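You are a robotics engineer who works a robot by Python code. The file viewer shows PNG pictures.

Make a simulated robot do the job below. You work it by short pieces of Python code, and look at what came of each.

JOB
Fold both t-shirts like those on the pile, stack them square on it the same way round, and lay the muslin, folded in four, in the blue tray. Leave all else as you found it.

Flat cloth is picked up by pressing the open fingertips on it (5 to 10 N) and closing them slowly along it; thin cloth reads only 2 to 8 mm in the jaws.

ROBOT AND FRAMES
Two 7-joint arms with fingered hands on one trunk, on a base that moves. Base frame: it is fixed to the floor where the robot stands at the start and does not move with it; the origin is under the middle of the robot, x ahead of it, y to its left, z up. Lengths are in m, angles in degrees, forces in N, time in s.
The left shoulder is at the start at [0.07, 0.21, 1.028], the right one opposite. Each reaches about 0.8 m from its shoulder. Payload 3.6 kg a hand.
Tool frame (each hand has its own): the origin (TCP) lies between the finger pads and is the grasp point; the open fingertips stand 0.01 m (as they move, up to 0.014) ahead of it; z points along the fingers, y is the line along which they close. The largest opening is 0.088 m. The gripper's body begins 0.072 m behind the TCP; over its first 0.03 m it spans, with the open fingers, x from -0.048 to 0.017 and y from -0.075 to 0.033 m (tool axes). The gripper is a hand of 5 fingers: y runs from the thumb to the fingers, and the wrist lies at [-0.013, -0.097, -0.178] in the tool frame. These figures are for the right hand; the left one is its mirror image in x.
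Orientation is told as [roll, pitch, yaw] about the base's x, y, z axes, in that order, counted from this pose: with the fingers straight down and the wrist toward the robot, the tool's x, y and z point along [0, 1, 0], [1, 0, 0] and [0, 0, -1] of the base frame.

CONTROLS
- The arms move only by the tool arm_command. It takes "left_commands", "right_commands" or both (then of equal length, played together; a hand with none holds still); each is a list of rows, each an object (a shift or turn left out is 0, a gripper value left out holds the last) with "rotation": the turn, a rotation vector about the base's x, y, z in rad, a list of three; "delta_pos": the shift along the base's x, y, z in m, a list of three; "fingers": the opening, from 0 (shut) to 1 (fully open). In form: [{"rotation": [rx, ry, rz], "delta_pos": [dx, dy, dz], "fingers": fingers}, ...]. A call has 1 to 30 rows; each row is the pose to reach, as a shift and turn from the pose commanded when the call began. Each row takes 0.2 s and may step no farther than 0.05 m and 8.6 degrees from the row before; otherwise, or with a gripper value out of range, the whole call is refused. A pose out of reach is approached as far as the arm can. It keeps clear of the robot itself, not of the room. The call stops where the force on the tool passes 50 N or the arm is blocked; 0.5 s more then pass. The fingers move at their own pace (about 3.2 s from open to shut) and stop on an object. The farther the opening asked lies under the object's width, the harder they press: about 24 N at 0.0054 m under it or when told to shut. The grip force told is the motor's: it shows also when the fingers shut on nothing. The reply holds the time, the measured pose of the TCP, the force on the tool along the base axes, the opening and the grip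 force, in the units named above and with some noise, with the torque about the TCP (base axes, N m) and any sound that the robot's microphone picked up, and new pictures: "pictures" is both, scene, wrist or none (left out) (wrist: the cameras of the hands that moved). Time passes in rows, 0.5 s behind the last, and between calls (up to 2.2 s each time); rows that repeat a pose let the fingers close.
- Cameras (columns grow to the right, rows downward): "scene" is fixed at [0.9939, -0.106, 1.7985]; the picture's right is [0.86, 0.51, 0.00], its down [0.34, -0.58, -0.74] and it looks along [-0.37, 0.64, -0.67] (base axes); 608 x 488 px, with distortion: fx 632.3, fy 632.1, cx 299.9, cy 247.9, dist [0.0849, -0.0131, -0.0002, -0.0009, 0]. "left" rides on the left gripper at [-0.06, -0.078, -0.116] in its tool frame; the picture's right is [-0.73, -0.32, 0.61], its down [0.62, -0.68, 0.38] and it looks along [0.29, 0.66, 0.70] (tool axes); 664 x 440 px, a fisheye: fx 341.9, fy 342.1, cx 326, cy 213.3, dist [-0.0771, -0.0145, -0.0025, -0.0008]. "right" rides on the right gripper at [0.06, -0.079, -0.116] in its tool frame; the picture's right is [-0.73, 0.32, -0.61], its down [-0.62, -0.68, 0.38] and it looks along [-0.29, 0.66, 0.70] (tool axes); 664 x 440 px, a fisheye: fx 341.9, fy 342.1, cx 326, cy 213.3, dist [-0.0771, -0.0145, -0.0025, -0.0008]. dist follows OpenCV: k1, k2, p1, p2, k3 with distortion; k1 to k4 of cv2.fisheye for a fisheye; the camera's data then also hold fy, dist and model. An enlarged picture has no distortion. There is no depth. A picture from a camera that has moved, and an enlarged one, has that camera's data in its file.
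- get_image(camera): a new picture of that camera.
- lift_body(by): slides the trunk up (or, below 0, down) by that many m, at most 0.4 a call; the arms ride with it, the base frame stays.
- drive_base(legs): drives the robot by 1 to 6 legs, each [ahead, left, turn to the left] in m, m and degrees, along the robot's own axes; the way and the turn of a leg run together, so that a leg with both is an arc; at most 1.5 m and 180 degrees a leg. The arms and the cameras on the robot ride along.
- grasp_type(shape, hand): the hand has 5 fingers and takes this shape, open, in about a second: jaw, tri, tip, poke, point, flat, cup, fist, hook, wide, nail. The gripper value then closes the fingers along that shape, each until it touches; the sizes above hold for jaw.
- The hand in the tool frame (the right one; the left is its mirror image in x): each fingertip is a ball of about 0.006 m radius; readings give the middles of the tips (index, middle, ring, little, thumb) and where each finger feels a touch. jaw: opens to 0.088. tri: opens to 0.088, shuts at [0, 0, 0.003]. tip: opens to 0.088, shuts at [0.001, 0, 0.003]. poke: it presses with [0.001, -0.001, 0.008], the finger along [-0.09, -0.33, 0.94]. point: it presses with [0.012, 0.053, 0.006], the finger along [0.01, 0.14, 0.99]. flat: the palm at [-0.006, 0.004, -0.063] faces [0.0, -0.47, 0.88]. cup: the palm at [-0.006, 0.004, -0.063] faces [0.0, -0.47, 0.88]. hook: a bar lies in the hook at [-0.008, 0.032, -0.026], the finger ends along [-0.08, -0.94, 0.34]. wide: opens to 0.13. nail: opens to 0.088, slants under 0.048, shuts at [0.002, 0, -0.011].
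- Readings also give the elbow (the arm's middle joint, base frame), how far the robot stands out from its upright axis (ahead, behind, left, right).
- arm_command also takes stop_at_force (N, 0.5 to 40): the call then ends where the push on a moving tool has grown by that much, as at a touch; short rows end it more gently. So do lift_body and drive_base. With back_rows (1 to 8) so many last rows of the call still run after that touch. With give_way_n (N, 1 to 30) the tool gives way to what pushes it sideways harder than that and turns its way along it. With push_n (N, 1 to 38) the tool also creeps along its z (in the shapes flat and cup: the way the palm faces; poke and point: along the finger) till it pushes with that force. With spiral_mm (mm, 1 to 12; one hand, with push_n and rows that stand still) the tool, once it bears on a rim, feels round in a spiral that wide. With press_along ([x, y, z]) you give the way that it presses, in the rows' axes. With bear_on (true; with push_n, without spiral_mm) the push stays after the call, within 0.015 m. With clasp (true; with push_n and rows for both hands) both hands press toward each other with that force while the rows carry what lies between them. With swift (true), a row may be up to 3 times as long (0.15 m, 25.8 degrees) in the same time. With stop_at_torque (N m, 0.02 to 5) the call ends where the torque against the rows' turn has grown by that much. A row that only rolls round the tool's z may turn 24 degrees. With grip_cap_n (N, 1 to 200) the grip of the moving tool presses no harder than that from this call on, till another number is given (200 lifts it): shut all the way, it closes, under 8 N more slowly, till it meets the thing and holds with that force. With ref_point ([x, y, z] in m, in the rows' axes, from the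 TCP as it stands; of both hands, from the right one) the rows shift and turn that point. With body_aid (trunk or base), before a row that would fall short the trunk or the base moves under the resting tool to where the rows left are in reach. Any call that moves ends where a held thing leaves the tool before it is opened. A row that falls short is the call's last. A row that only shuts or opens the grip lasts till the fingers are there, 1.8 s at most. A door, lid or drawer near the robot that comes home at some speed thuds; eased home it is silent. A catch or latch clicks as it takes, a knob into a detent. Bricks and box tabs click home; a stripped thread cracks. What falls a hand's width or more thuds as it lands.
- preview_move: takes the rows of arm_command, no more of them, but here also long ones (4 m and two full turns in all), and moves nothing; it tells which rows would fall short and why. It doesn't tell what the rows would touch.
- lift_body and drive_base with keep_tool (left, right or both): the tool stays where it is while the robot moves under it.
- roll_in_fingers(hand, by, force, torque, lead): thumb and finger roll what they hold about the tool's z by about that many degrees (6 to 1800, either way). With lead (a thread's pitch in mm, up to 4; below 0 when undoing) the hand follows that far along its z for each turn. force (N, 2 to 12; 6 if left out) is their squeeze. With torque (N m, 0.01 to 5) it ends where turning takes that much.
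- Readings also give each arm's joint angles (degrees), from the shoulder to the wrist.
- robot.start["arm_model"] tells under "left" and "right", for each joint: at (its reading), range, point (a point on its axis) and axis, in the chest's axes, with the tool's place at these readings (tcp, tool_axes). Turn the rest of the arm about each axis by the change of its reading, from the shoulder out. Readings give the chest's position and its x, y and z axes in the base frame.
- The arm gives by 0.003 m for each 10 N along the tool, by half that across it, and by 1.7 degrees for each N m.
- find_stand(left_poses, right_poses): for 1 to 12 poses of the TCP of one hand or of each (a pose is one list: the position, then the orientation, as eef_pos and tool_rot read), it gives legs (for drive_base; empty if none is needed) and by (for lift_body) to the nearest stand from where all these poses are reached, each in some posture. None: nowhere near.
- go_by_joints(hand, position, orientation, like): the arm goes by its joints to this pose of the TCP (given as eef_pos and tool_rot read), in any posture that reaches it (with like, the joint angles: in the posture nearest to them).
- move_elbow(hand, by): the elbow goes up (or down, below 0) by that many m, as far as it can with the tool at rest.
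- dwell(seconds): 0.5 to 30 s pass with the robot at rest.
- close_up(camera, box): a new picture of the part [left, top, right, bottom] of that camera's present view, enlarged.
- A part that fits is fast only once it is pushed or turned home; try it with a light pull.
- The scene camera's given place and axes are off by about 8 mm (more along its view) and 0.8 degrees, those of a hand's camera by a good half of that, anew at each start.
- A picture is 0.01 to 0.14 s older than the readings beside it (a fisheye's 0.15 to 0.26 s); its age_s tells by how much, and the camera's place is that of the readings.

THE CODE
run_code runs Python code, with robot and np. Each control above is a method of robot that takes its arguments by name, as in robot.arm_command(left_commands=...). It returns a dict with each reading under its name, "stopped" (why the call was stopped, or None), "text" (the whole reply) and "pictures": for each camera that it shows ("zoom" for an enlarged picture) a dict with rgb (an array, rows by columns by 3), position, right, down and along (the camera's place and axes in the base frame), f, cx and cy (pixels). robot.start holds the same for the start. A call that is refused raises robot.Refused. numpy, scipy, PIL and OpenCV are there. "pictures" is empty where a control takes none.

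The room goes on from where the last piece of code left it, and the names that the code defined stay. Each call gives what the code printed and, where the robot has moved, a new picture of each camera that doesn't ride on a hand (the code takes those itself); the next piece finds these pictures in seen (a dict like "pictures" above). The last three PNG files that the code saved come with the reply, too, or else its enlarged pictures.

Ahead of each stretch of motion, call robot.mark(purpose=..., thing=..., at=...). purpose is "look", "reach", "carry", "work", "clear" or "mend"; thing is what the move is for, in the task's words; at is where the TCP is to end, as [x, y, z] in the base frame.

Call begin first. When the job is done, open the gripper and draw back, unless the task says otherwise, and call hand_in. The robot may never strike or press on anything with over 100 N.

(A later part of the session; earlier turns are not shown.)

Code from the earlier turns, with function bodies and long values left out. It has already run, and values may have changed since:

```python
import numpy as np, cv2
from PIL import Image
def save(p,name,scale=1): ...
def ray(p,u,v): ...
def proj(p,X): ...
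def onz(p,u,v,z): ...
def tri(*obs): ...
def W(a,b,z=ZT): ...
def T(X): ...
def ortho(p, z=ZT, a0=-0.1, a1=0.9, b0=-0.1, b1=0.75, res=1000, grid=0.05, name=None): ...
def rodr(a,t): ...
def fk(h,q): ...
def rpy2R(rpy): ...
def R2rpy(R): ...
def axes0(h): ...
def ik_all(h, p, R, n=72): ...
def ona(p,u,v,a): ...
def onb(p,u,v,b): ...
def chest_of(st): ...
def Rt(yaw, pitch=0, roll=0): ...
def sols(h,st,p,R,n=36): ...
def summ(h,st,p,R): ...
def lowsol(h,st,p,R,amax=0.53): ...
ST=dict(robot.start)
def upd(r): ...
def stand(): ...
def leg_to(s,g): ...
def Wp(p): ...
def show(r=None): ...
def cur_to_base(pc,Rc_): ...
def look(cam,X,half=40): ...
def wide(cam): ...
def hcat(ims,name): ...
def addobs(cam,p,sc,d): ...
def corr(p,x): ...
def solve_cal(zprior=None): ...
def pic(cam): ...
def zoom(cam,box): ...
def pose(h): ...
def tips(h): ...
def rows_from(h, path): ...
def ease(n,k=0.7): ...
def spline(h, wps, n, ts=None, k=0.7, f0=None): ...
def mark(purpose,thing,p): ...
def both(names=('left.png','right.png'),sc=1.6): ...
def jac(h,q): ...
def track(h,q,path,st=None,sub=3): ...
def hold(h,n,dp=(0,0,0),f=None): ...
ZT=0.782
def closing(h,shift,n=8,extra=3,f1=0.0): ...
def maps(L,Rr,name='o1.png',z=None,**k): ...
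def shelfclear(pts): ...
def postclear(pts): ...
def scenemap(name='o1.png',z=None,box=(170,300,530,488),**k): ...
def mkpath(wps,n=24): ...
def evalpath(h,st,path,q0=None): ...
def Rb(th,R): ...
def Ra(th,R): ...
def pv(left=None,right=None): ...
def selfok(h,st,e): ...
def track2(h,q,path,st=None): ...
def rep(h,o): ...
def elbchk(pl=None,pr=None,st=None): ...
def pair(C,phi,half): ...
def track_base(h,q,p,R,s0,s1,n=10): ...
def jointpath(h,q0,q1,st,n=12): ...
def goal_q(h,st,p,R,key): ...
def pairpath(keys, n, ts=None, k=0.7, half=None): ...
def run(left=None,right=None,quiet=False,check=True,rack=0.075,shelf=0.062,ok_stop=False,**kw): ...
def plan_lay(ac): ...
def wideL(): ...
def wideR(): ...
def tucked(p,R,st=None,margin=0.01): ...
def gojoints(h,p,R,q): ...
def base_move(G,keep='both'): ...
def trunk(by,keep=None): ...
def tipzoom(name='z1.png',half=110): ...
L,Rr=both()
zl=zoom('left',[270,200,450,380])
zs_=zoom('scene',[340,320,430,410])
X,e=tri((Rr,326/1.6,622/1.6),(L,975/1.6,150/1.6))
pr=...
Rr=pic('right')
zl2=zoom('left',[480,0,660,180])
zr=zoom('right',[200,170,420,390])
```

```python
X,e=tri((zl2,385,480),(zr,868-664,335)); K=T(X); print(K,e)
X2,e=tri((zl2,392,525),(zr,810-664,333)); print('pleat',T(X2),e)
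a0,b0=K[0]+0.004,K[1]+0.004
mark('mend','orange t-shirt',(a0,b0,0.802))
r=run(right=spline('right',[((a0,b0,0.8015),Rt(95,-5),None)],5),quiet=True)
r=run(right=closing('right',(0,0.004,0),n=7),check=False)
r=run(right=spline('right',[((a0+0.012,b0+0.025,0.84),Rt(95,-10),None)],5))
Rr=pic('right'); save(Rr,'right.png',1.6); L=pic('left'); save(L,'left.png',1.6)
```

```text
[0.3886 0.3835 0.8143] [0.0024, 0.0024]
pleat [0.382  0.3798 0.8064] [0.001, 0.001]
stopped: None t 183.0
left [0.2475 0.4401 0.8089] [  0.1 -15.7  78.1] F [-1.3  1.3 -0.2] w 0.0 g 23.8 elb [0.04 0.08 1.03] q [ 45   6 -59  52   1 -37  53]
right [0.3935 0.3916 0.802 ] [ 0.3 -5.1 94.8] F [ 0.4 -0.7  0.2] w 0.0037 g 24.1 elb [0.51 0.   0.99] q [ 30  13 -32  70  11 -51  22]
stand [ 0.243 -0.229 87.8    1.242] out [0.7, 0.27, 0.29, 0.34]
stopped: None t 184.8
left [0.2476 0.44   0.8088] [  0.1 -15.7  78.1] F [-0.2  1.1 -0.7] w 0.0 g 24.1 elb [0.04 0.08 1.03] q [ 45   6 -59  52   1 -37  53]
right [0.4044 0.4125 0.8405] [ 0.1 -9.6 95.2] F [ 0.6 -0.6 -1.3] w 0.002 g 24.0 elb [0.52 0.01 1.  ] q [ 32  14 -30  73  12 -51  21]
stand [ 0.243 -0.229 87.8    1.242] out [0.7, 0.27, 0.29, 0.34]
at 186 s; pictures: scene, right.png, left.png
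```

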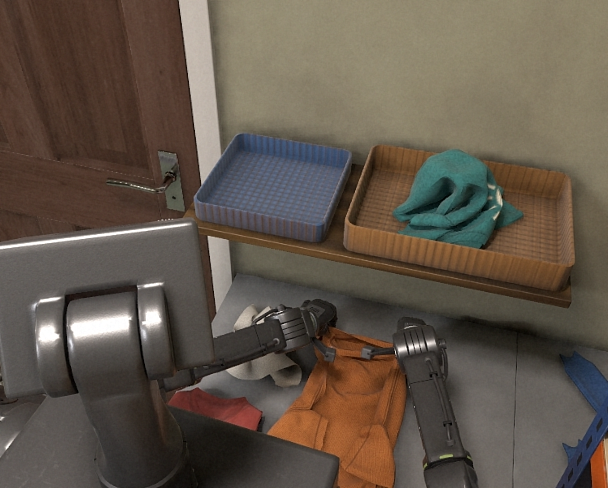

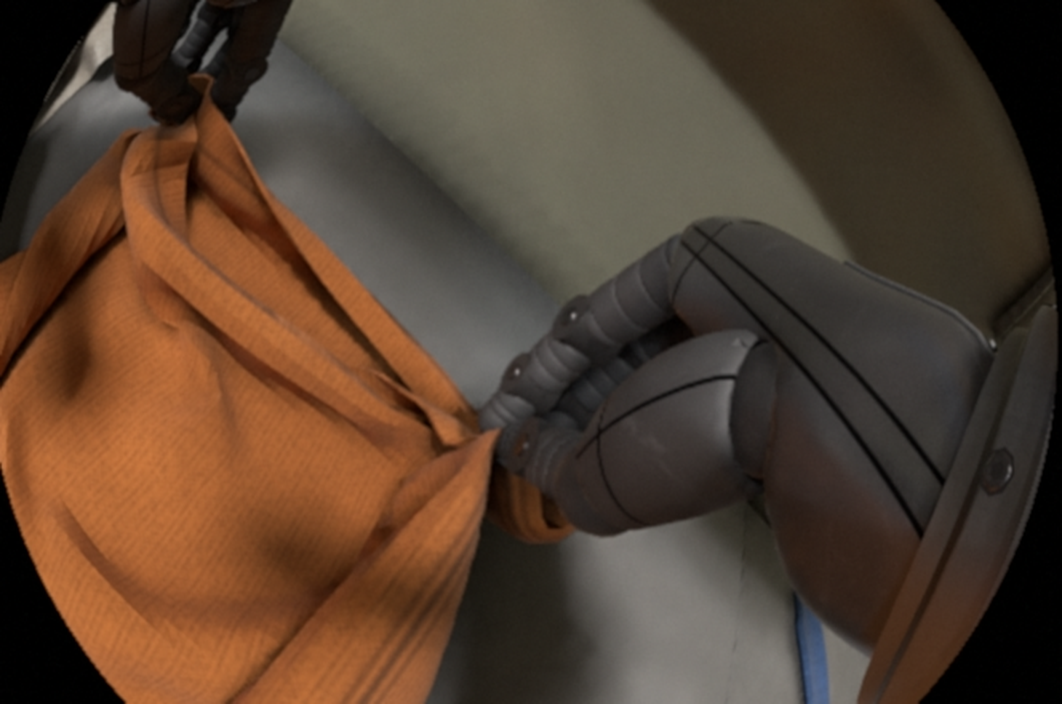

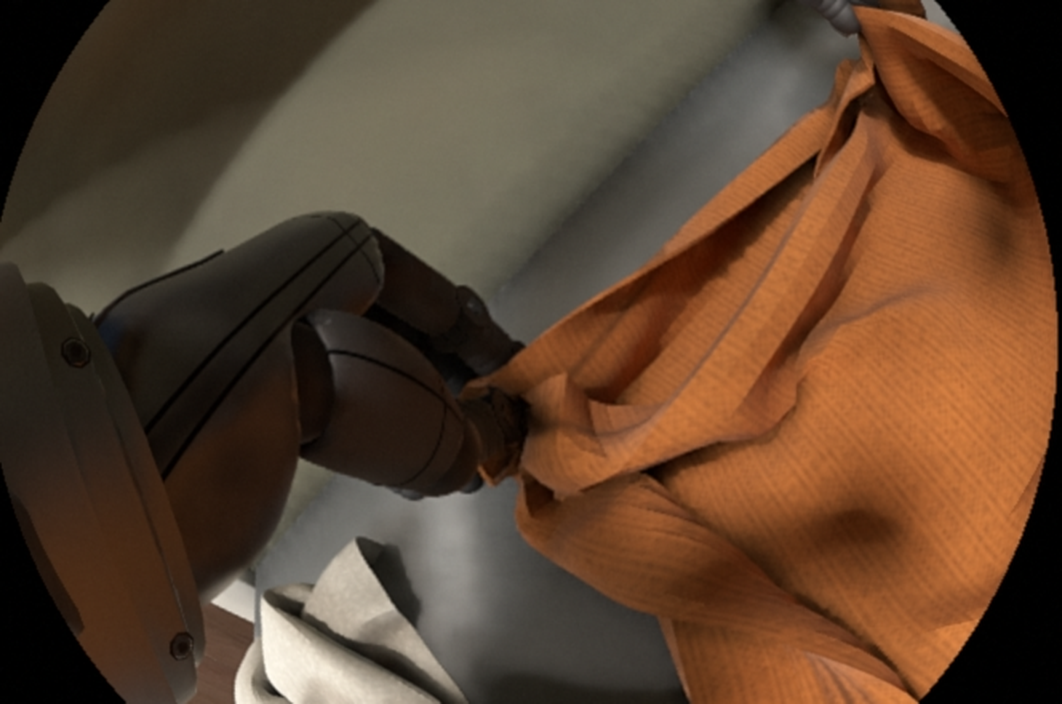

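```python
mark('mend','orange t-shirt',(0.49,0.445,0.835))
r=run(left=spline('left',[((0.243,0.440,0.835),Rt(75,-20),None)],8),right=spline('right',[((0.488,0.445,0.838),Rt(100,-18),None)],8))
L,Rr=both()
zz=scenemap(box=(230,300,480,488),a0=0.1,a1=0.55,b0=0.1,b1=0.55,res=1800)
```

```text
right shelf 0.110 rack 0.062 q6 -49 q4 61..71 flags [] end [ 36  23 -32  61  32 -31   3] [0.57 0.02 1.02]
Traceback (most recent call last):
  File "code75", line 3, in <module>
    r=run(left=spline('left',[((0.243,0.440,0.835),Rt(75,-20),None)],8),right=spline('right',[((0.488,0.445,0.838),Rt(100,-18),None)],8))
  File "code62", line 13, in run
    rep(h,o); raise RuntimeError('clearance gate: '+h)
              ^^^^^^^^^^^^^^^^^^^^^^^^^^^^^^^^^^^^^^^^
RuntimeError: clearance gate: right
at 186 s; pictures: none, as the robot has not moved
```

```python
def tuck(margin=0.005):
    p,R=pose('right'); x=tucked(p,R,margin=margin); e=T(ST['right_elbow']); cur=fk('right',ST['right_joint angles'])[2][3]; c,Rc=chest_of(stand()); cur=c+Rc@cur
    so=[s for s in sols('right',stand(),p,R,180) if s[1][5]<0 and x[2][0]<=s[2][0]<=cur[0] and abs(s[0])<100]
    lo=min(so,key=lambda s:s[2][2]); dz=lo[2][2]-cur[2]
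    print('tuck: now',np.round(cur,3),'lowest',np.round(lo[2],3),'innermost',np.round(x[2],3))
    if dz<-0.007:
        r=upd(robot.move_elbow(hand='right',by=float(round(dz+0.001,4)))); show(r)
    else: gojoints('right',p,R,x[1])
tuck()
r=run(left=spline('left',[((0.243,0.440,0.835),Rt(75,-20),None)],8),right=spline('right',[((0.488,0.445,0.838),Rt(100,-18),None)],8))
L,Rr=both()
zz=scenemap(box=(230,300,480,488),a0=0.1,a1=0.55,b0=0.1,b1=0.55,res=1800)
```

```text
tuck: now [0.526 0.01  1.   ] lowest [ 0.447 -0.003  0.982] innermost [ 0.41  -0.003  0.986]
stopped: None t 187.0
left [0.2472 0.4401 0.809 ] [  0.1 -15.7  78.1] F [-0.1  1.  -0.2] w 0.0 g 24.2 elb [0.04 0.08 1.03] q [ 45   6 -59  52   1 -37  53]
right [0.4042 0.4122 0.8401] [ 0.2 -9.5 95.2] F [ 0.4 -0.8 -0.7] w 0.0019 g 24.3 elb [ 0.49 -0.    0.99] q [ 28   7 -18  73   8 -52  10]
stand [ 0.243 -0.229 87.8    1.242] out [0.71, 0.27, 0.3, 0.3]
stopped: None t 189.3
left [0.2446 0.4399 0.835 ] [ -0.1 -20.   75.2] F [ 1.2  1.5 -1.7] w 0.0 g 23.9 elb [0.01 0.07 1.03] q [ 44  10 -59  61  -1 -36  52]
right [0.4886 0.4454 0.8376] [ -0.3 -18.  100. ] F [-0.7 -1.  -0.5] w 0.0019 g 24.3 elb [0.55 0.01 1.01] q [ 33  19 -23  62  31 -34  -4]
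stand [ 0.243 -0.229 87.8    1.242] out [0.72, 0.27, 0.32, 0.37]
at 190 s; pictures: scene, left.png, right.png, o1.png
```

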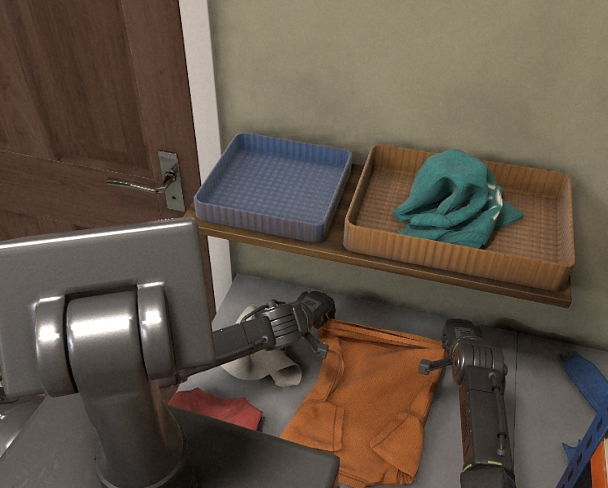

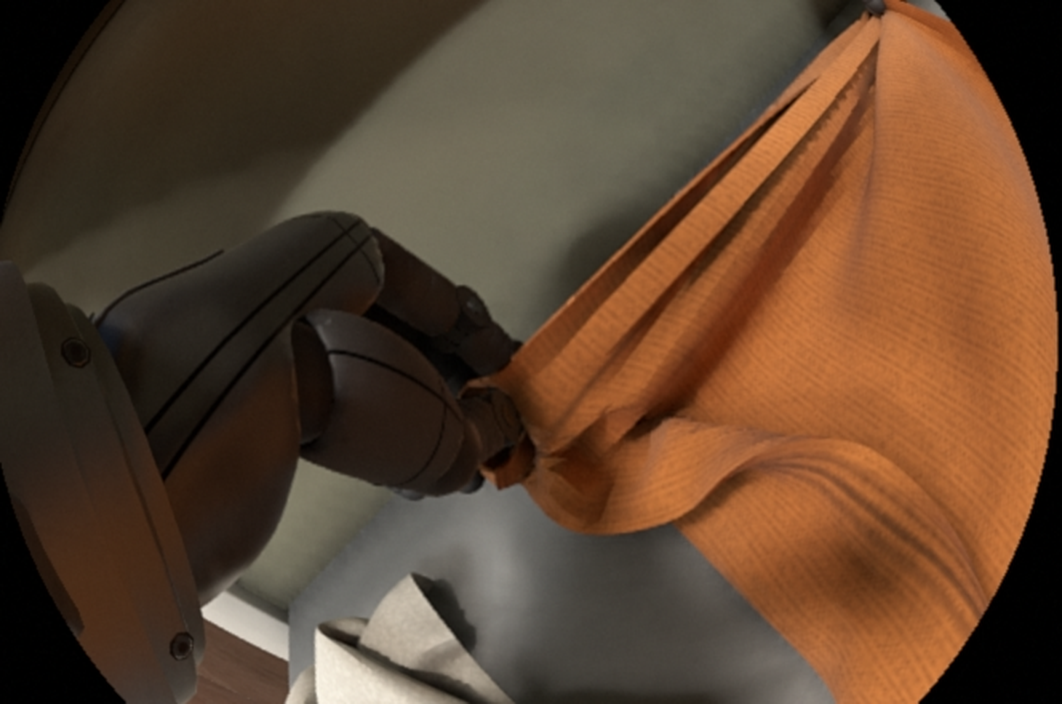

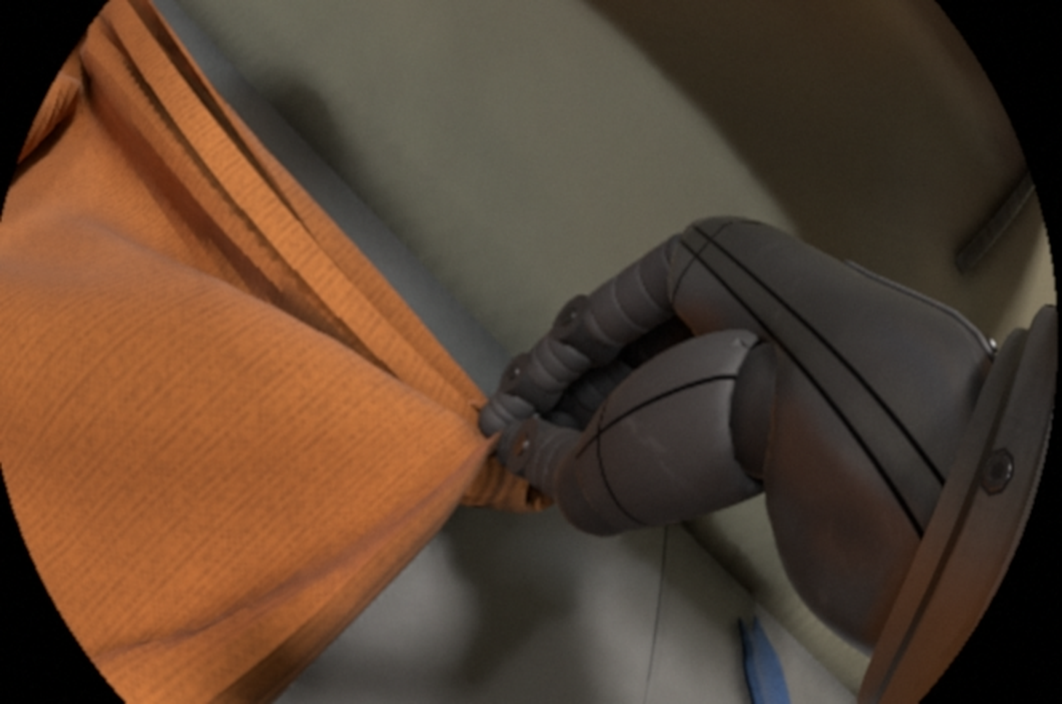

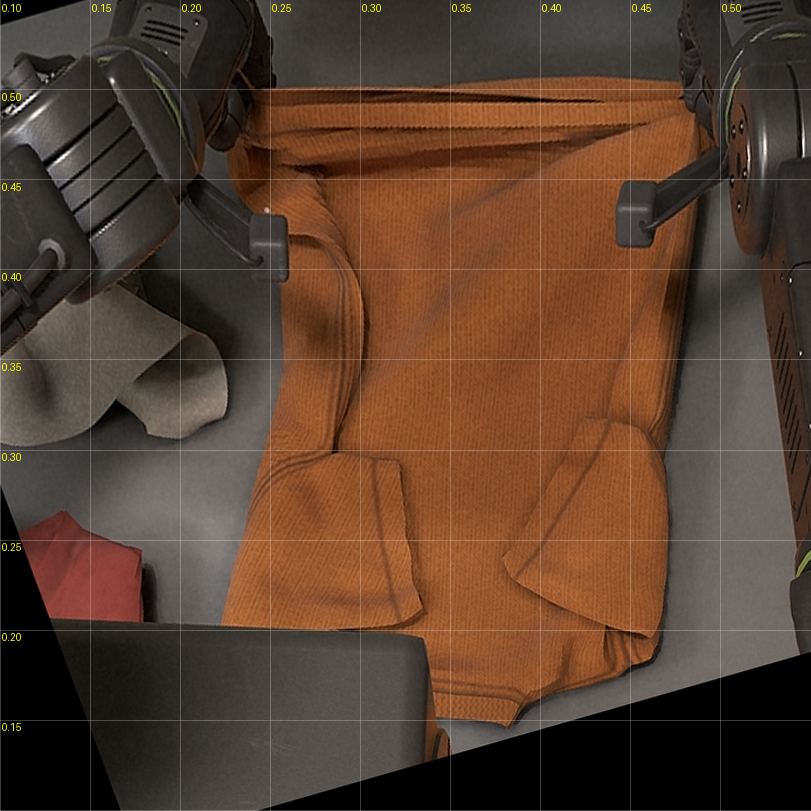

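```python
mark('mend','orange t-shirt',(0.47,0.40,0.87))
pl=spline('left',[((0.243,0.447,0.808),Rt(75,-20),0.0),((0.241,0.468,0.806),Rt(75,-16),0.3),((0.241,0.470,0.835),Rt(75,-20),0.35),((0.25,0.38,0.875),Rt(68,-20),0.5)],19,ts=[0.2,0.5,0.68,1],k=0.3)
pr=spline('right',[((0.486,0.452,0.808),Rt(98,-18),0.0),((0.486,0.482,0.806),Rt(98,-16),0.3),((0.484,0.490,0.835),Rt(96,-20),0.35),((0.455,0.39,0.875),Rt(92,-20),0.35)],19,ts=[0.2,0.5,0.68,1],k=0.3)
elbchk(pl,pr); r=run(left=pl,right=pr)
L,Rr=both()
zz=scenemap(box=(230,290,480,488),a0=0.1,a1=0.55,b0=0.1,b1=0.57,res=1800)
```

```text
left shelf 0.112 rack 0.443 q6 -45 q4 35..84 flags [] end [ 41  21 -62  84   6 -45  49] [-0.04  0.06  1.03]
  right shelf 0.110 rack 0.077 q6 -47 q4 30..88 flags [] end [ 20  15 -17  88   6 -47  16] [ 0.53 -0.05  0.97]
stopped: None t 194.0
left [0.2487 0.3799 0.8749] [  0.  -20.3  68.1] F [-0.4  1.7 -1.4] w 0.0432 g 0.1 elb [-0.05  0.05  1.03] q [ 40  21 -62  85   5 -45  49]
right [0.4545 0.3899 0.8754] [  0.2 -20.3  91.7] F [ 0.8 -1.3 -0.7] w 0.0306 g 0.2 elb [ 0.53 -0.05  0.97] q [ 19  15 -16  89   6 -47  15]
stand [ 0.243 -0.229 87.8    1.242] out [0.67, 0.27, 0.37, 0.35]
at 194 s; pictures: scene, left.png, right.png, o1.png
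```

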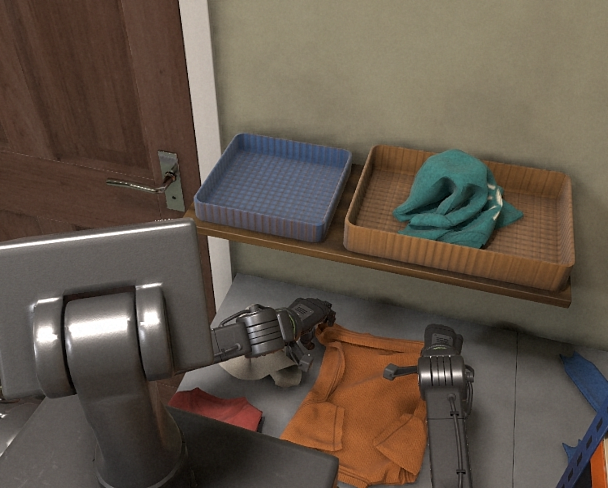

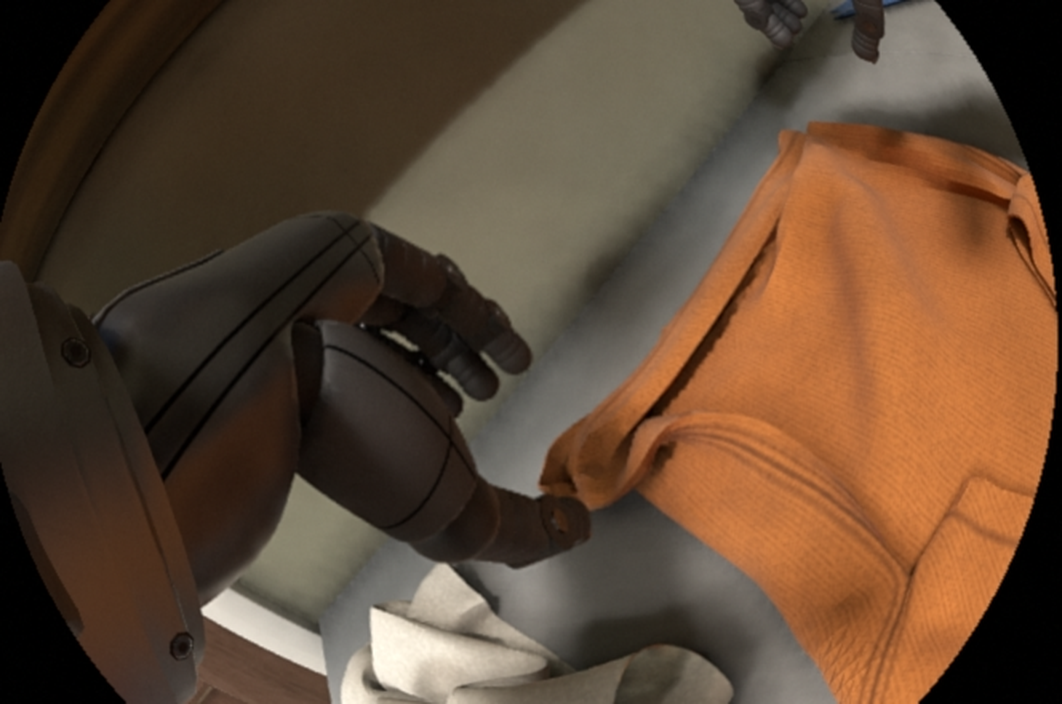

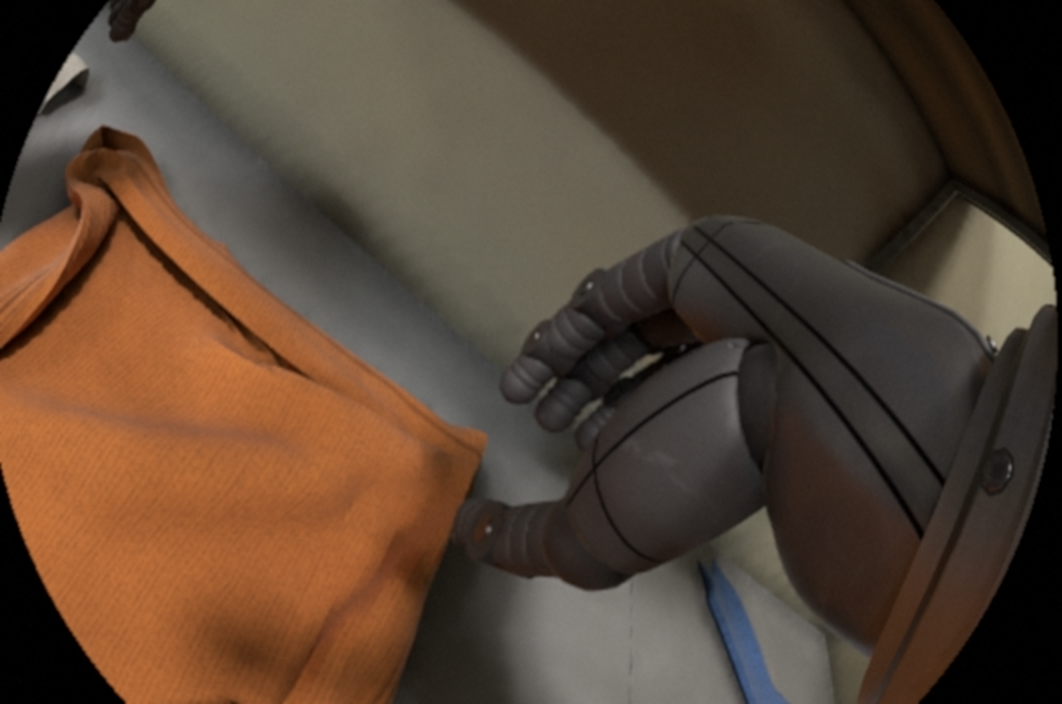

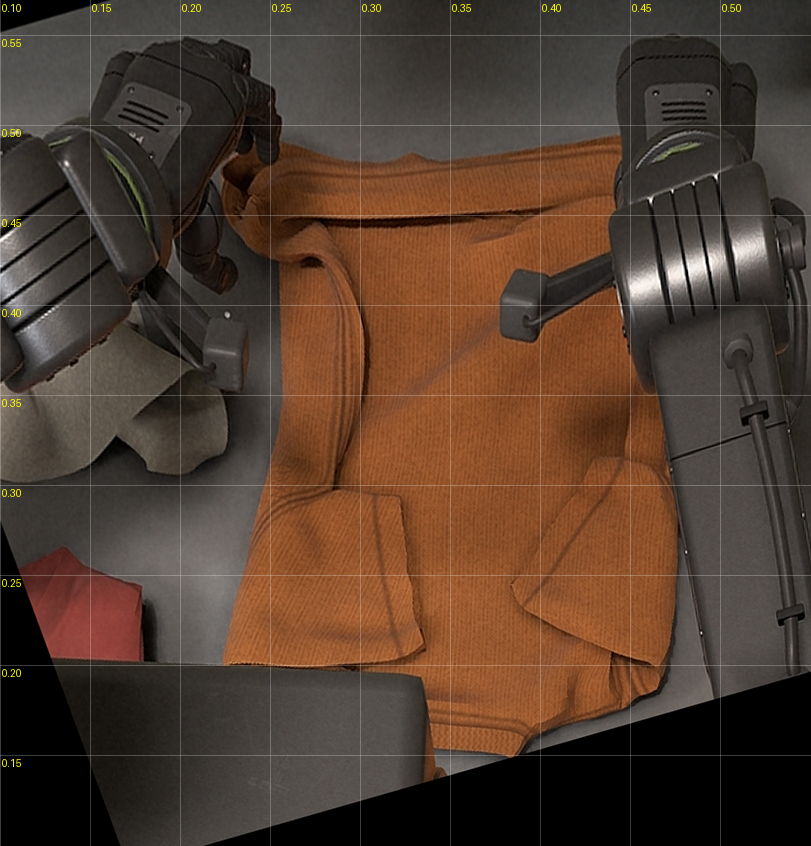

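```python
zl=zoom('left',[325,230,445,350]); zr=zoom('right',[225,230,335,340])
hcat([Image.fromarray(zl['rgb']),Image.fromarray(zr['rgb'])],'z1.png')
zl2=zoom('left',[470,50,570,130]); zr2=zoom('right',[25,65,125,165])
hcat([Image.fromarray(zl2['rgb']),Image.fromarray(zr2['rgb'])],'z2.png')
zs_=zoom('scene',[305,310,365,360]); save(zs_,'z3.png')
```

```text
at 194 s; pictures: z1.png, z2.png, z3.png
```

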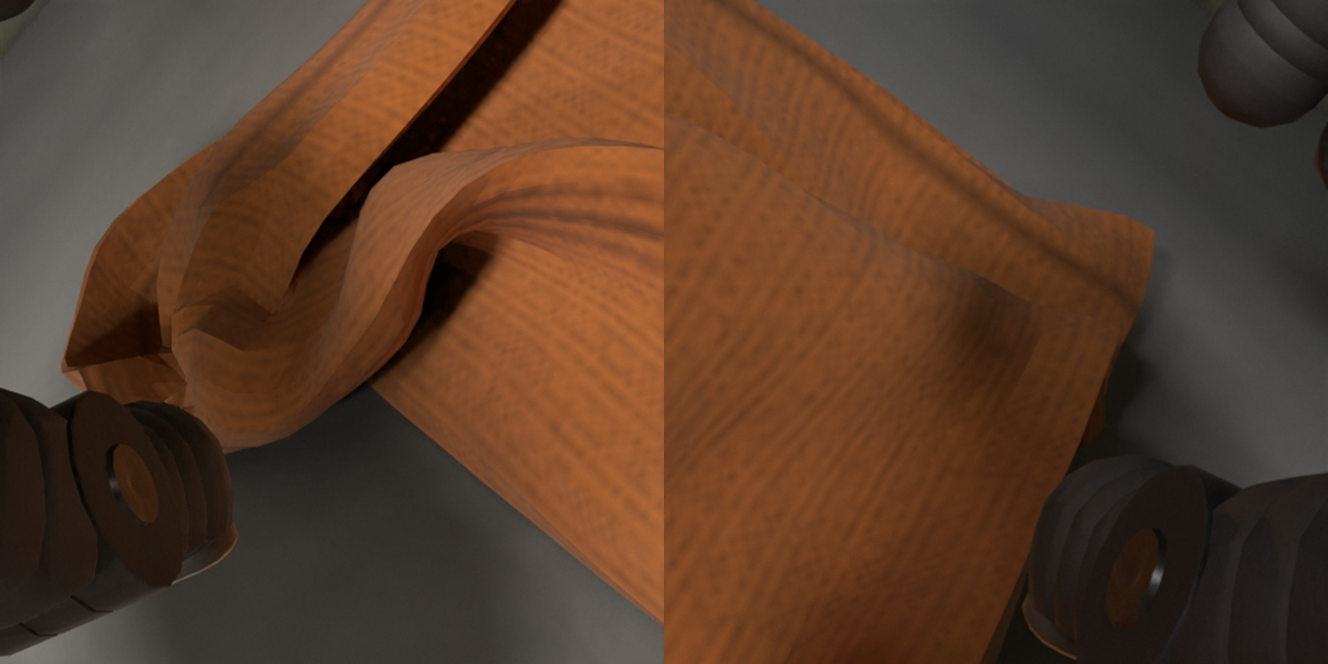

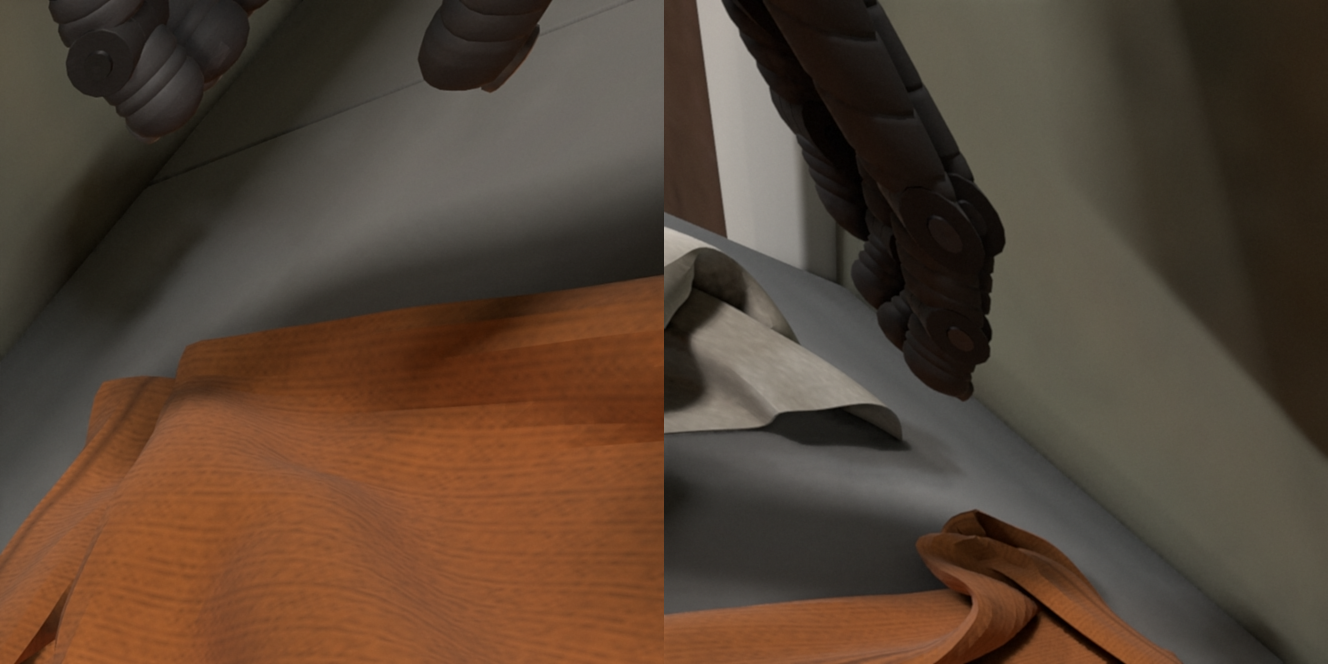

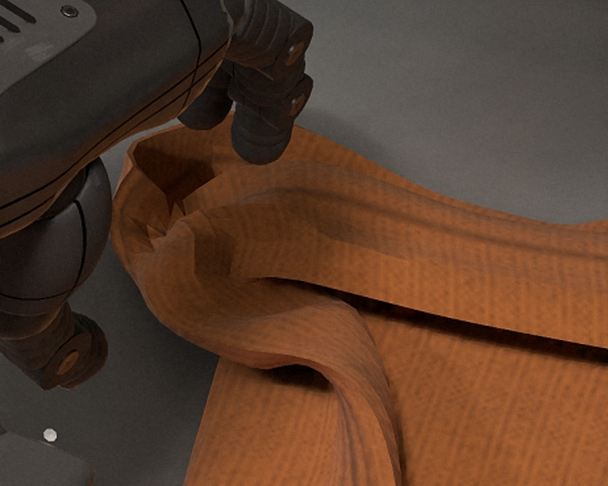

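```python
mark('mend','orange t-shirt',(0.337,0.182,0.795))
pl=spline('left',[((0.30,0.25,0.865),Rt(35,-8),0.7),((0.337,0.182,0.83),Rt(15),0.7),((0.337,0.182,0.803),Rt(15),0.7)],13,ts=[0.5,0.85,1])
pr=spline('right',[((0.475,0.38,0.86),Rt(95,-15),0.35)],13)
r=run(left=pl,right=pr,quiet=True)
p,R=pose('left'); mark('mend','orange t-shirt',(0.362,0.082,0.795))
pl=hold('left',5,(0,0,-0.006))+[(p+np.array([0.025*t,-0.10*t,-0.006]),R,None) for t in ease(12)]
r=run(left=pl,push_n=3)
L,Rr=both()
zz=scenemap(box=(230,290,480,488),a0=0.1,a1=0.55,b0=0.1,b1=0.57,res=1800)
```

```text
stopped: None t 201.1
left [0.362 0.082 0.792] [ 0.1  0.  14.9] F [-0.   1.9  3.6] w 0.0624 g 0.0 elb [-0.02  0.04  1.01] q [ 40  18 -90 103  29 -50  19]
right [0.4752 0.38   0.8604] [ -0.2 -15.   95.1] F [ 0.6 -0.9 -0.3] w 0.0306 g 0.0 elb [ 0.55 -0.05  0.98] q [ 20  20 -17  87  16 -50  10]
stand [ 0.243 -0.229 87.8    1.242] out [0.66, 0.27, 0.33, 0.37]
at 201 s; pictures: scene, left.png, right.png, o1.png
```

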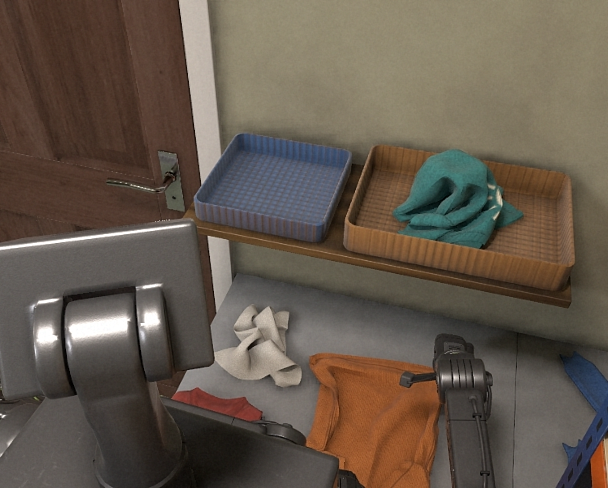

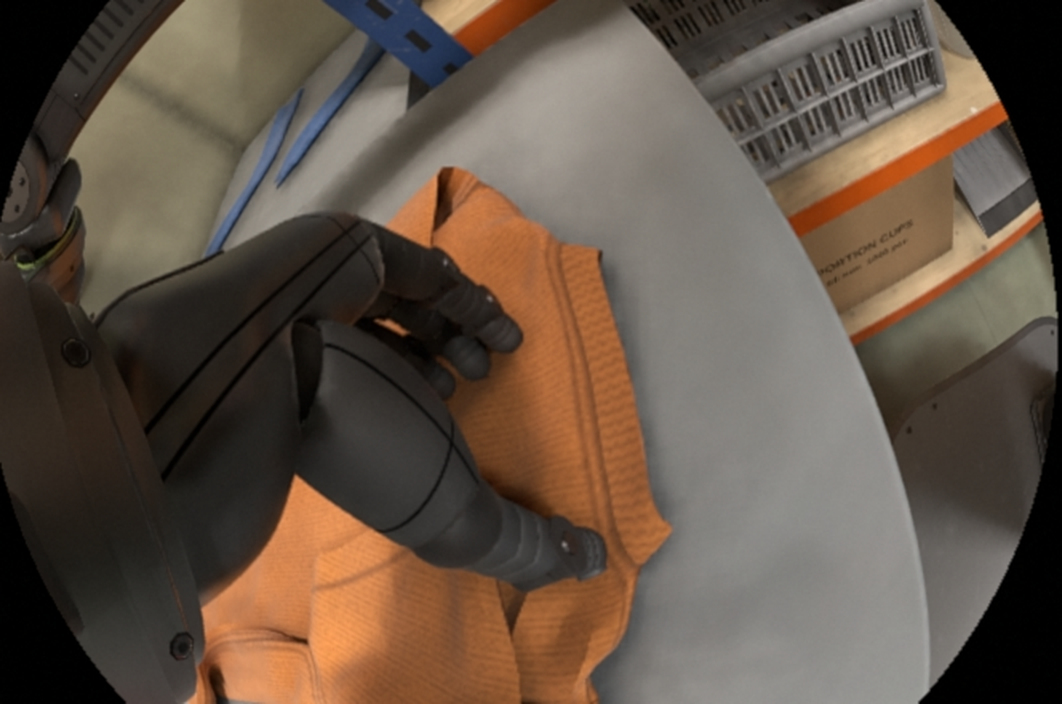

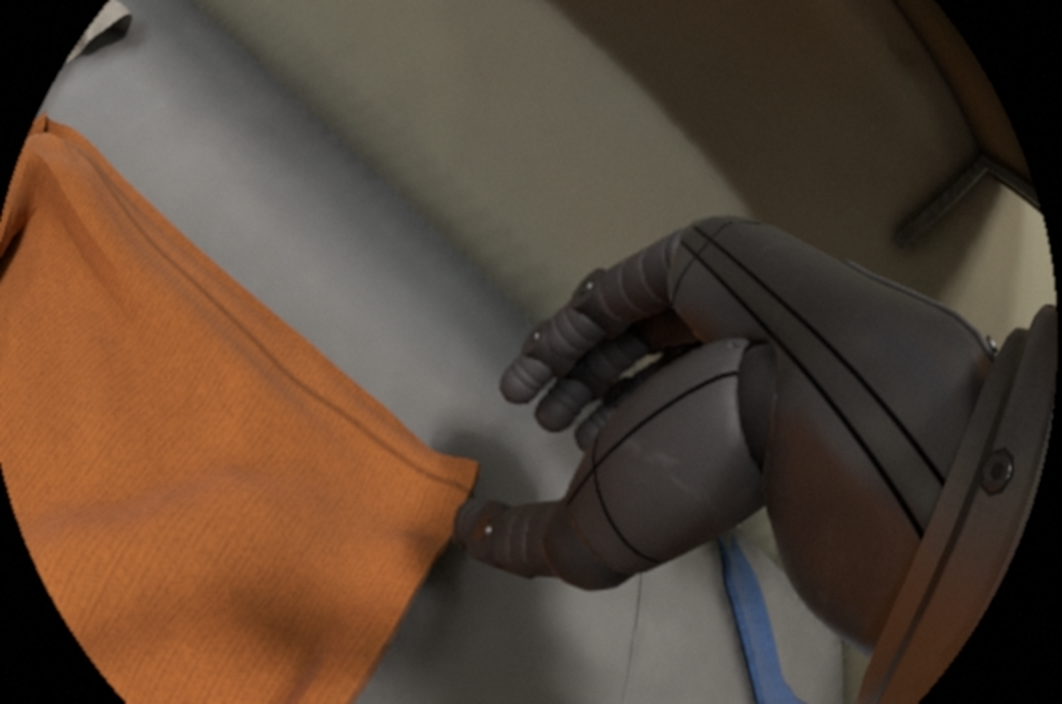

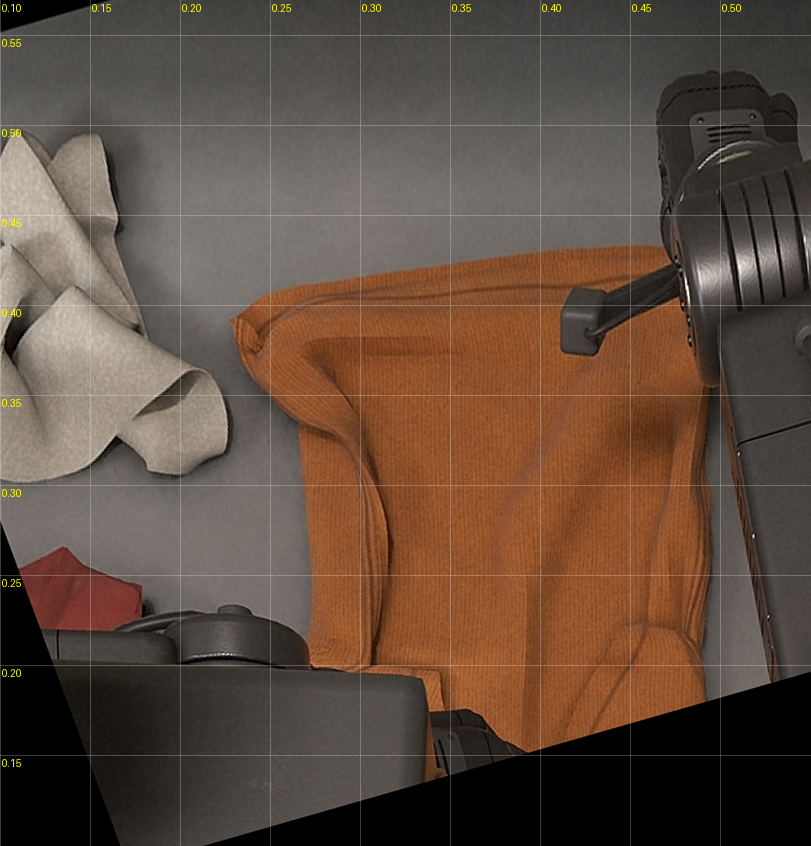

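```python
print('right corner',T(onz(Rr,478/1.6,462/1.6,ZT+0.008)))
mark('mend','orange t-shirt',(0.487,0.428,0.795))
pl=spline('left',[((0.36,0.085,0.835),Rt(20),0.6),((0.29,0.25,0.865),Rt(75,-10),0.4),((0.243,0.385,0.835),Rt(108,-3),0.33),((0.240,0.392,0.803),Rt(110),0.33)],22,ts=[0.14,0.52,0.87,1],k=0.5)
pr=spline('right',[((0.480,0.40,0.85),Rt(75,-8),0.33),((0.487,0.426,0.83),Rt(63,-2),0.33),((0.488,0.428,0.803),Rt(62),0.33)],22,ts=[0.52,0.87,1],k=0.5)
elbchk(pl,pr); r=run(left=pl,right=pr)
r=run(left=hold('left',5,(0,0,-0.005)),right=hold('right',5,(0,0,-0.005)),push_n=5,check=False,quiet=True)
print(np.round(tips('left'),4),np.round(tips('right'),4)); tipzoom()
```

```text
right corner [0.4991 0.4404 0.79  ]
  left shelf 0.106 rack 0.322 q6 -75 q4 50..114 flags [] end [ 46  -1 -56  50   1 -68  73] [0.08 0.08 1.04]
  right shelf 0.092 rack 0.092 q6 -62 q4 49..87 flags [] end [ 39   3 -12  49 -14 -57  40] [0.47 0.05 1.02]
stopped: None t 206.1
left [0.2403 0.3921 0.8015] [-1.000e-01  4.000e-01  1.099e+02] F [0.4 0.3 0.8] w 0.0301 g 0.1 elb [0.08 0.07 1.04] q [ 45  -2 -54  51   0 -69  72]
right [0.4883 0.4284 0.8027] [ 0.2 -0.1 62.3] F [-0.4 -0.1  0.2] w 0.0294 g 0.1 elb [0.49 0.05 1.02] q [ 40   7 -21  51  -6 -58  45]
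stand [ 0.243 -0.229 87.8    1.242] out [0.71, 0.27, 0.27, 0.3]
[[0.2383 0.4136 0.7884]
 [0.2247 0.4081 0.7884]
 [0.2119 0.4051 0.7914]
 [0.1989 0.4018 0.8011]
 [0.2475 0.3717 0.7887]] [[0.4933 0.4477 0.7884]
 [0.5056 0.442  0.7885]
 [0.5179 0.4359 0.7899]
 [0.5306 0.4323 0.8019]
 [0.4779 0.4085 0.7898]]
at 208 s; pictures: scene, z1.png
```

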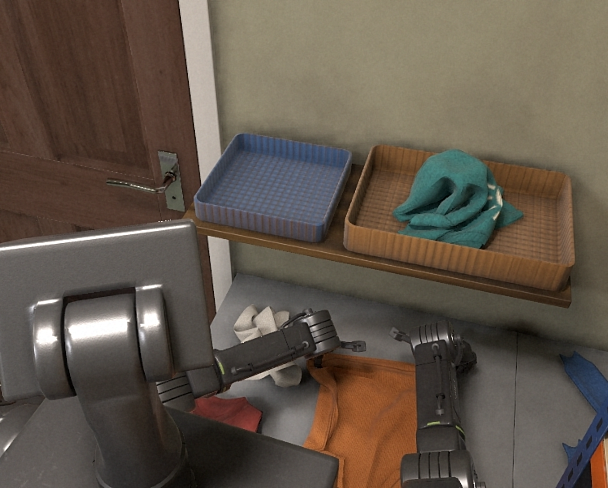

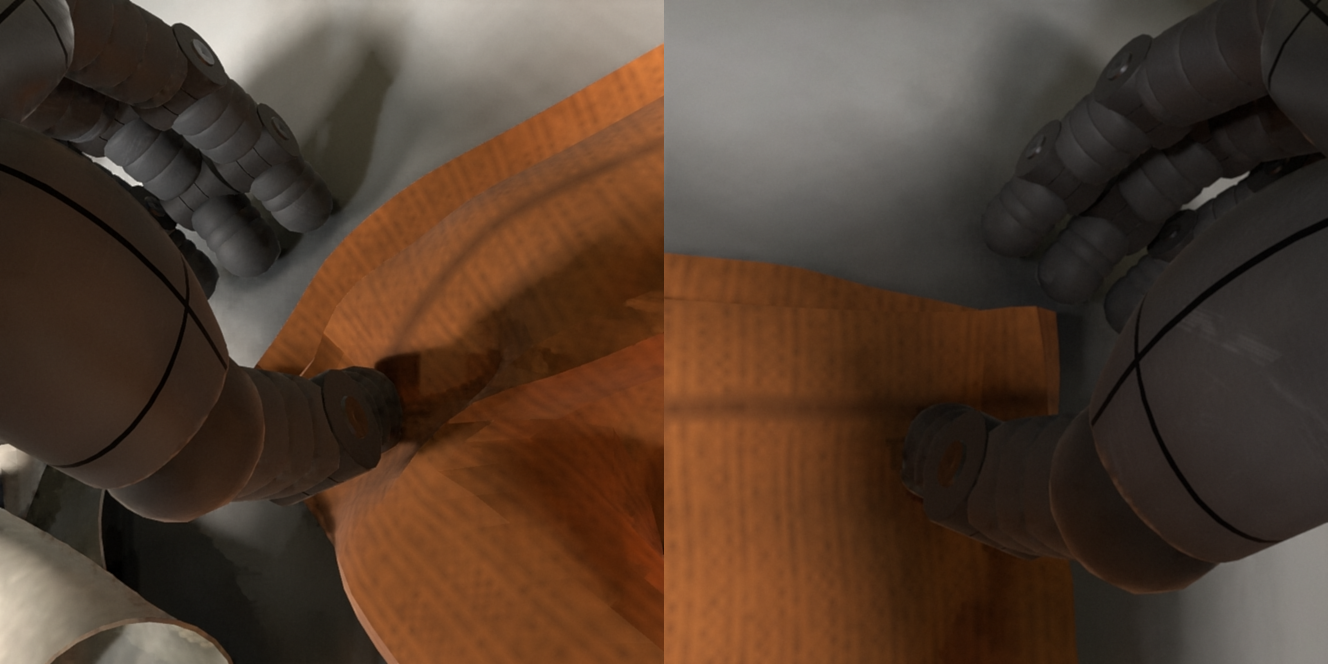

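```python
def dirv(h):
    R=pose(h)[1]; y=R[:,1].copy(); y[2]=0; return y/np.linalg.norm(y)
mark('work','orange t-shirt',(0.33,0.395,0.812))
r=run(left=closing('left',-0.014*dirv('left'),n=7),right=closing('right',-0.014*dirv('right'),n=7),push_n=5,check=False)
pl=spline('left',[((0.252,0.381,0.822),Rt(100,-8),None),((0.283,0.386,0.842),Rt(85,-15),None),((0.318,0.392,0.830),Rt(70,-15),None),((0.334,0.396,0.812),Rt(65,-10),None)],12)
elbchk(pl); r=run(left=pl)
L,Rr=both()
zz=scenemap(box=(230,290,480,488),a0=0.1,a1=0.55,b0=0.1,b1=0.57,res=1800)
```

```text
stopped: None t 210.3
left [0.245  0.3779 0.7893] [-1.000e-01  2.000e-01  1.098e+02] F [0.7 0.6 3.9] w 0.0019 g 24.1 elb [0.08 0.07 1.03] q [ 43  -2 -55  52  -2 -69  73]
right [0.4806 0.4159 0.7907] [ 0.3 -0.2 62.3] F [-0.4  0.2  7.5] w 0.0044 g 24.1 elb [0.49 0.04 1.01] q [ 37   7 -22  53  -7 -58  46]
stand [ 0.243 -0.229 87.8    1.242] out [0.69, 0.27, 0.27, 0.3]
  left shelf 0.135 rack 0.375 q6 -69 q4 50..70 flags [] end [ 50   0 -69  50  17 -37  41] [0.07 0.09 1.05]
stopped: None t 213.5
left [0.3341 0.3965 0.811 ] [-0.1 -9.9 65.2] F [-0.2  0.9 -0.8] w 0.0 g 23.8 elb [0.07 0.08 1.05] q [ 49   0 -67  50  16 -38  41]
right [0.4815 0.4157 0.7909] [ 0.3 -0.2 62.3] F [ 1.8 -1.3  7.3] w 0.0027 g 24.2 elb [0.49 0.03 1.01] q [ 37   7 -22  53  -7 -58  46]
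stand [ 0.243 -0.229 87.8    1.242] out [0.69, 0.27, 0.27, 0.3]
at 214 s; pictures: scene, left.png, right.png, o1.png
```

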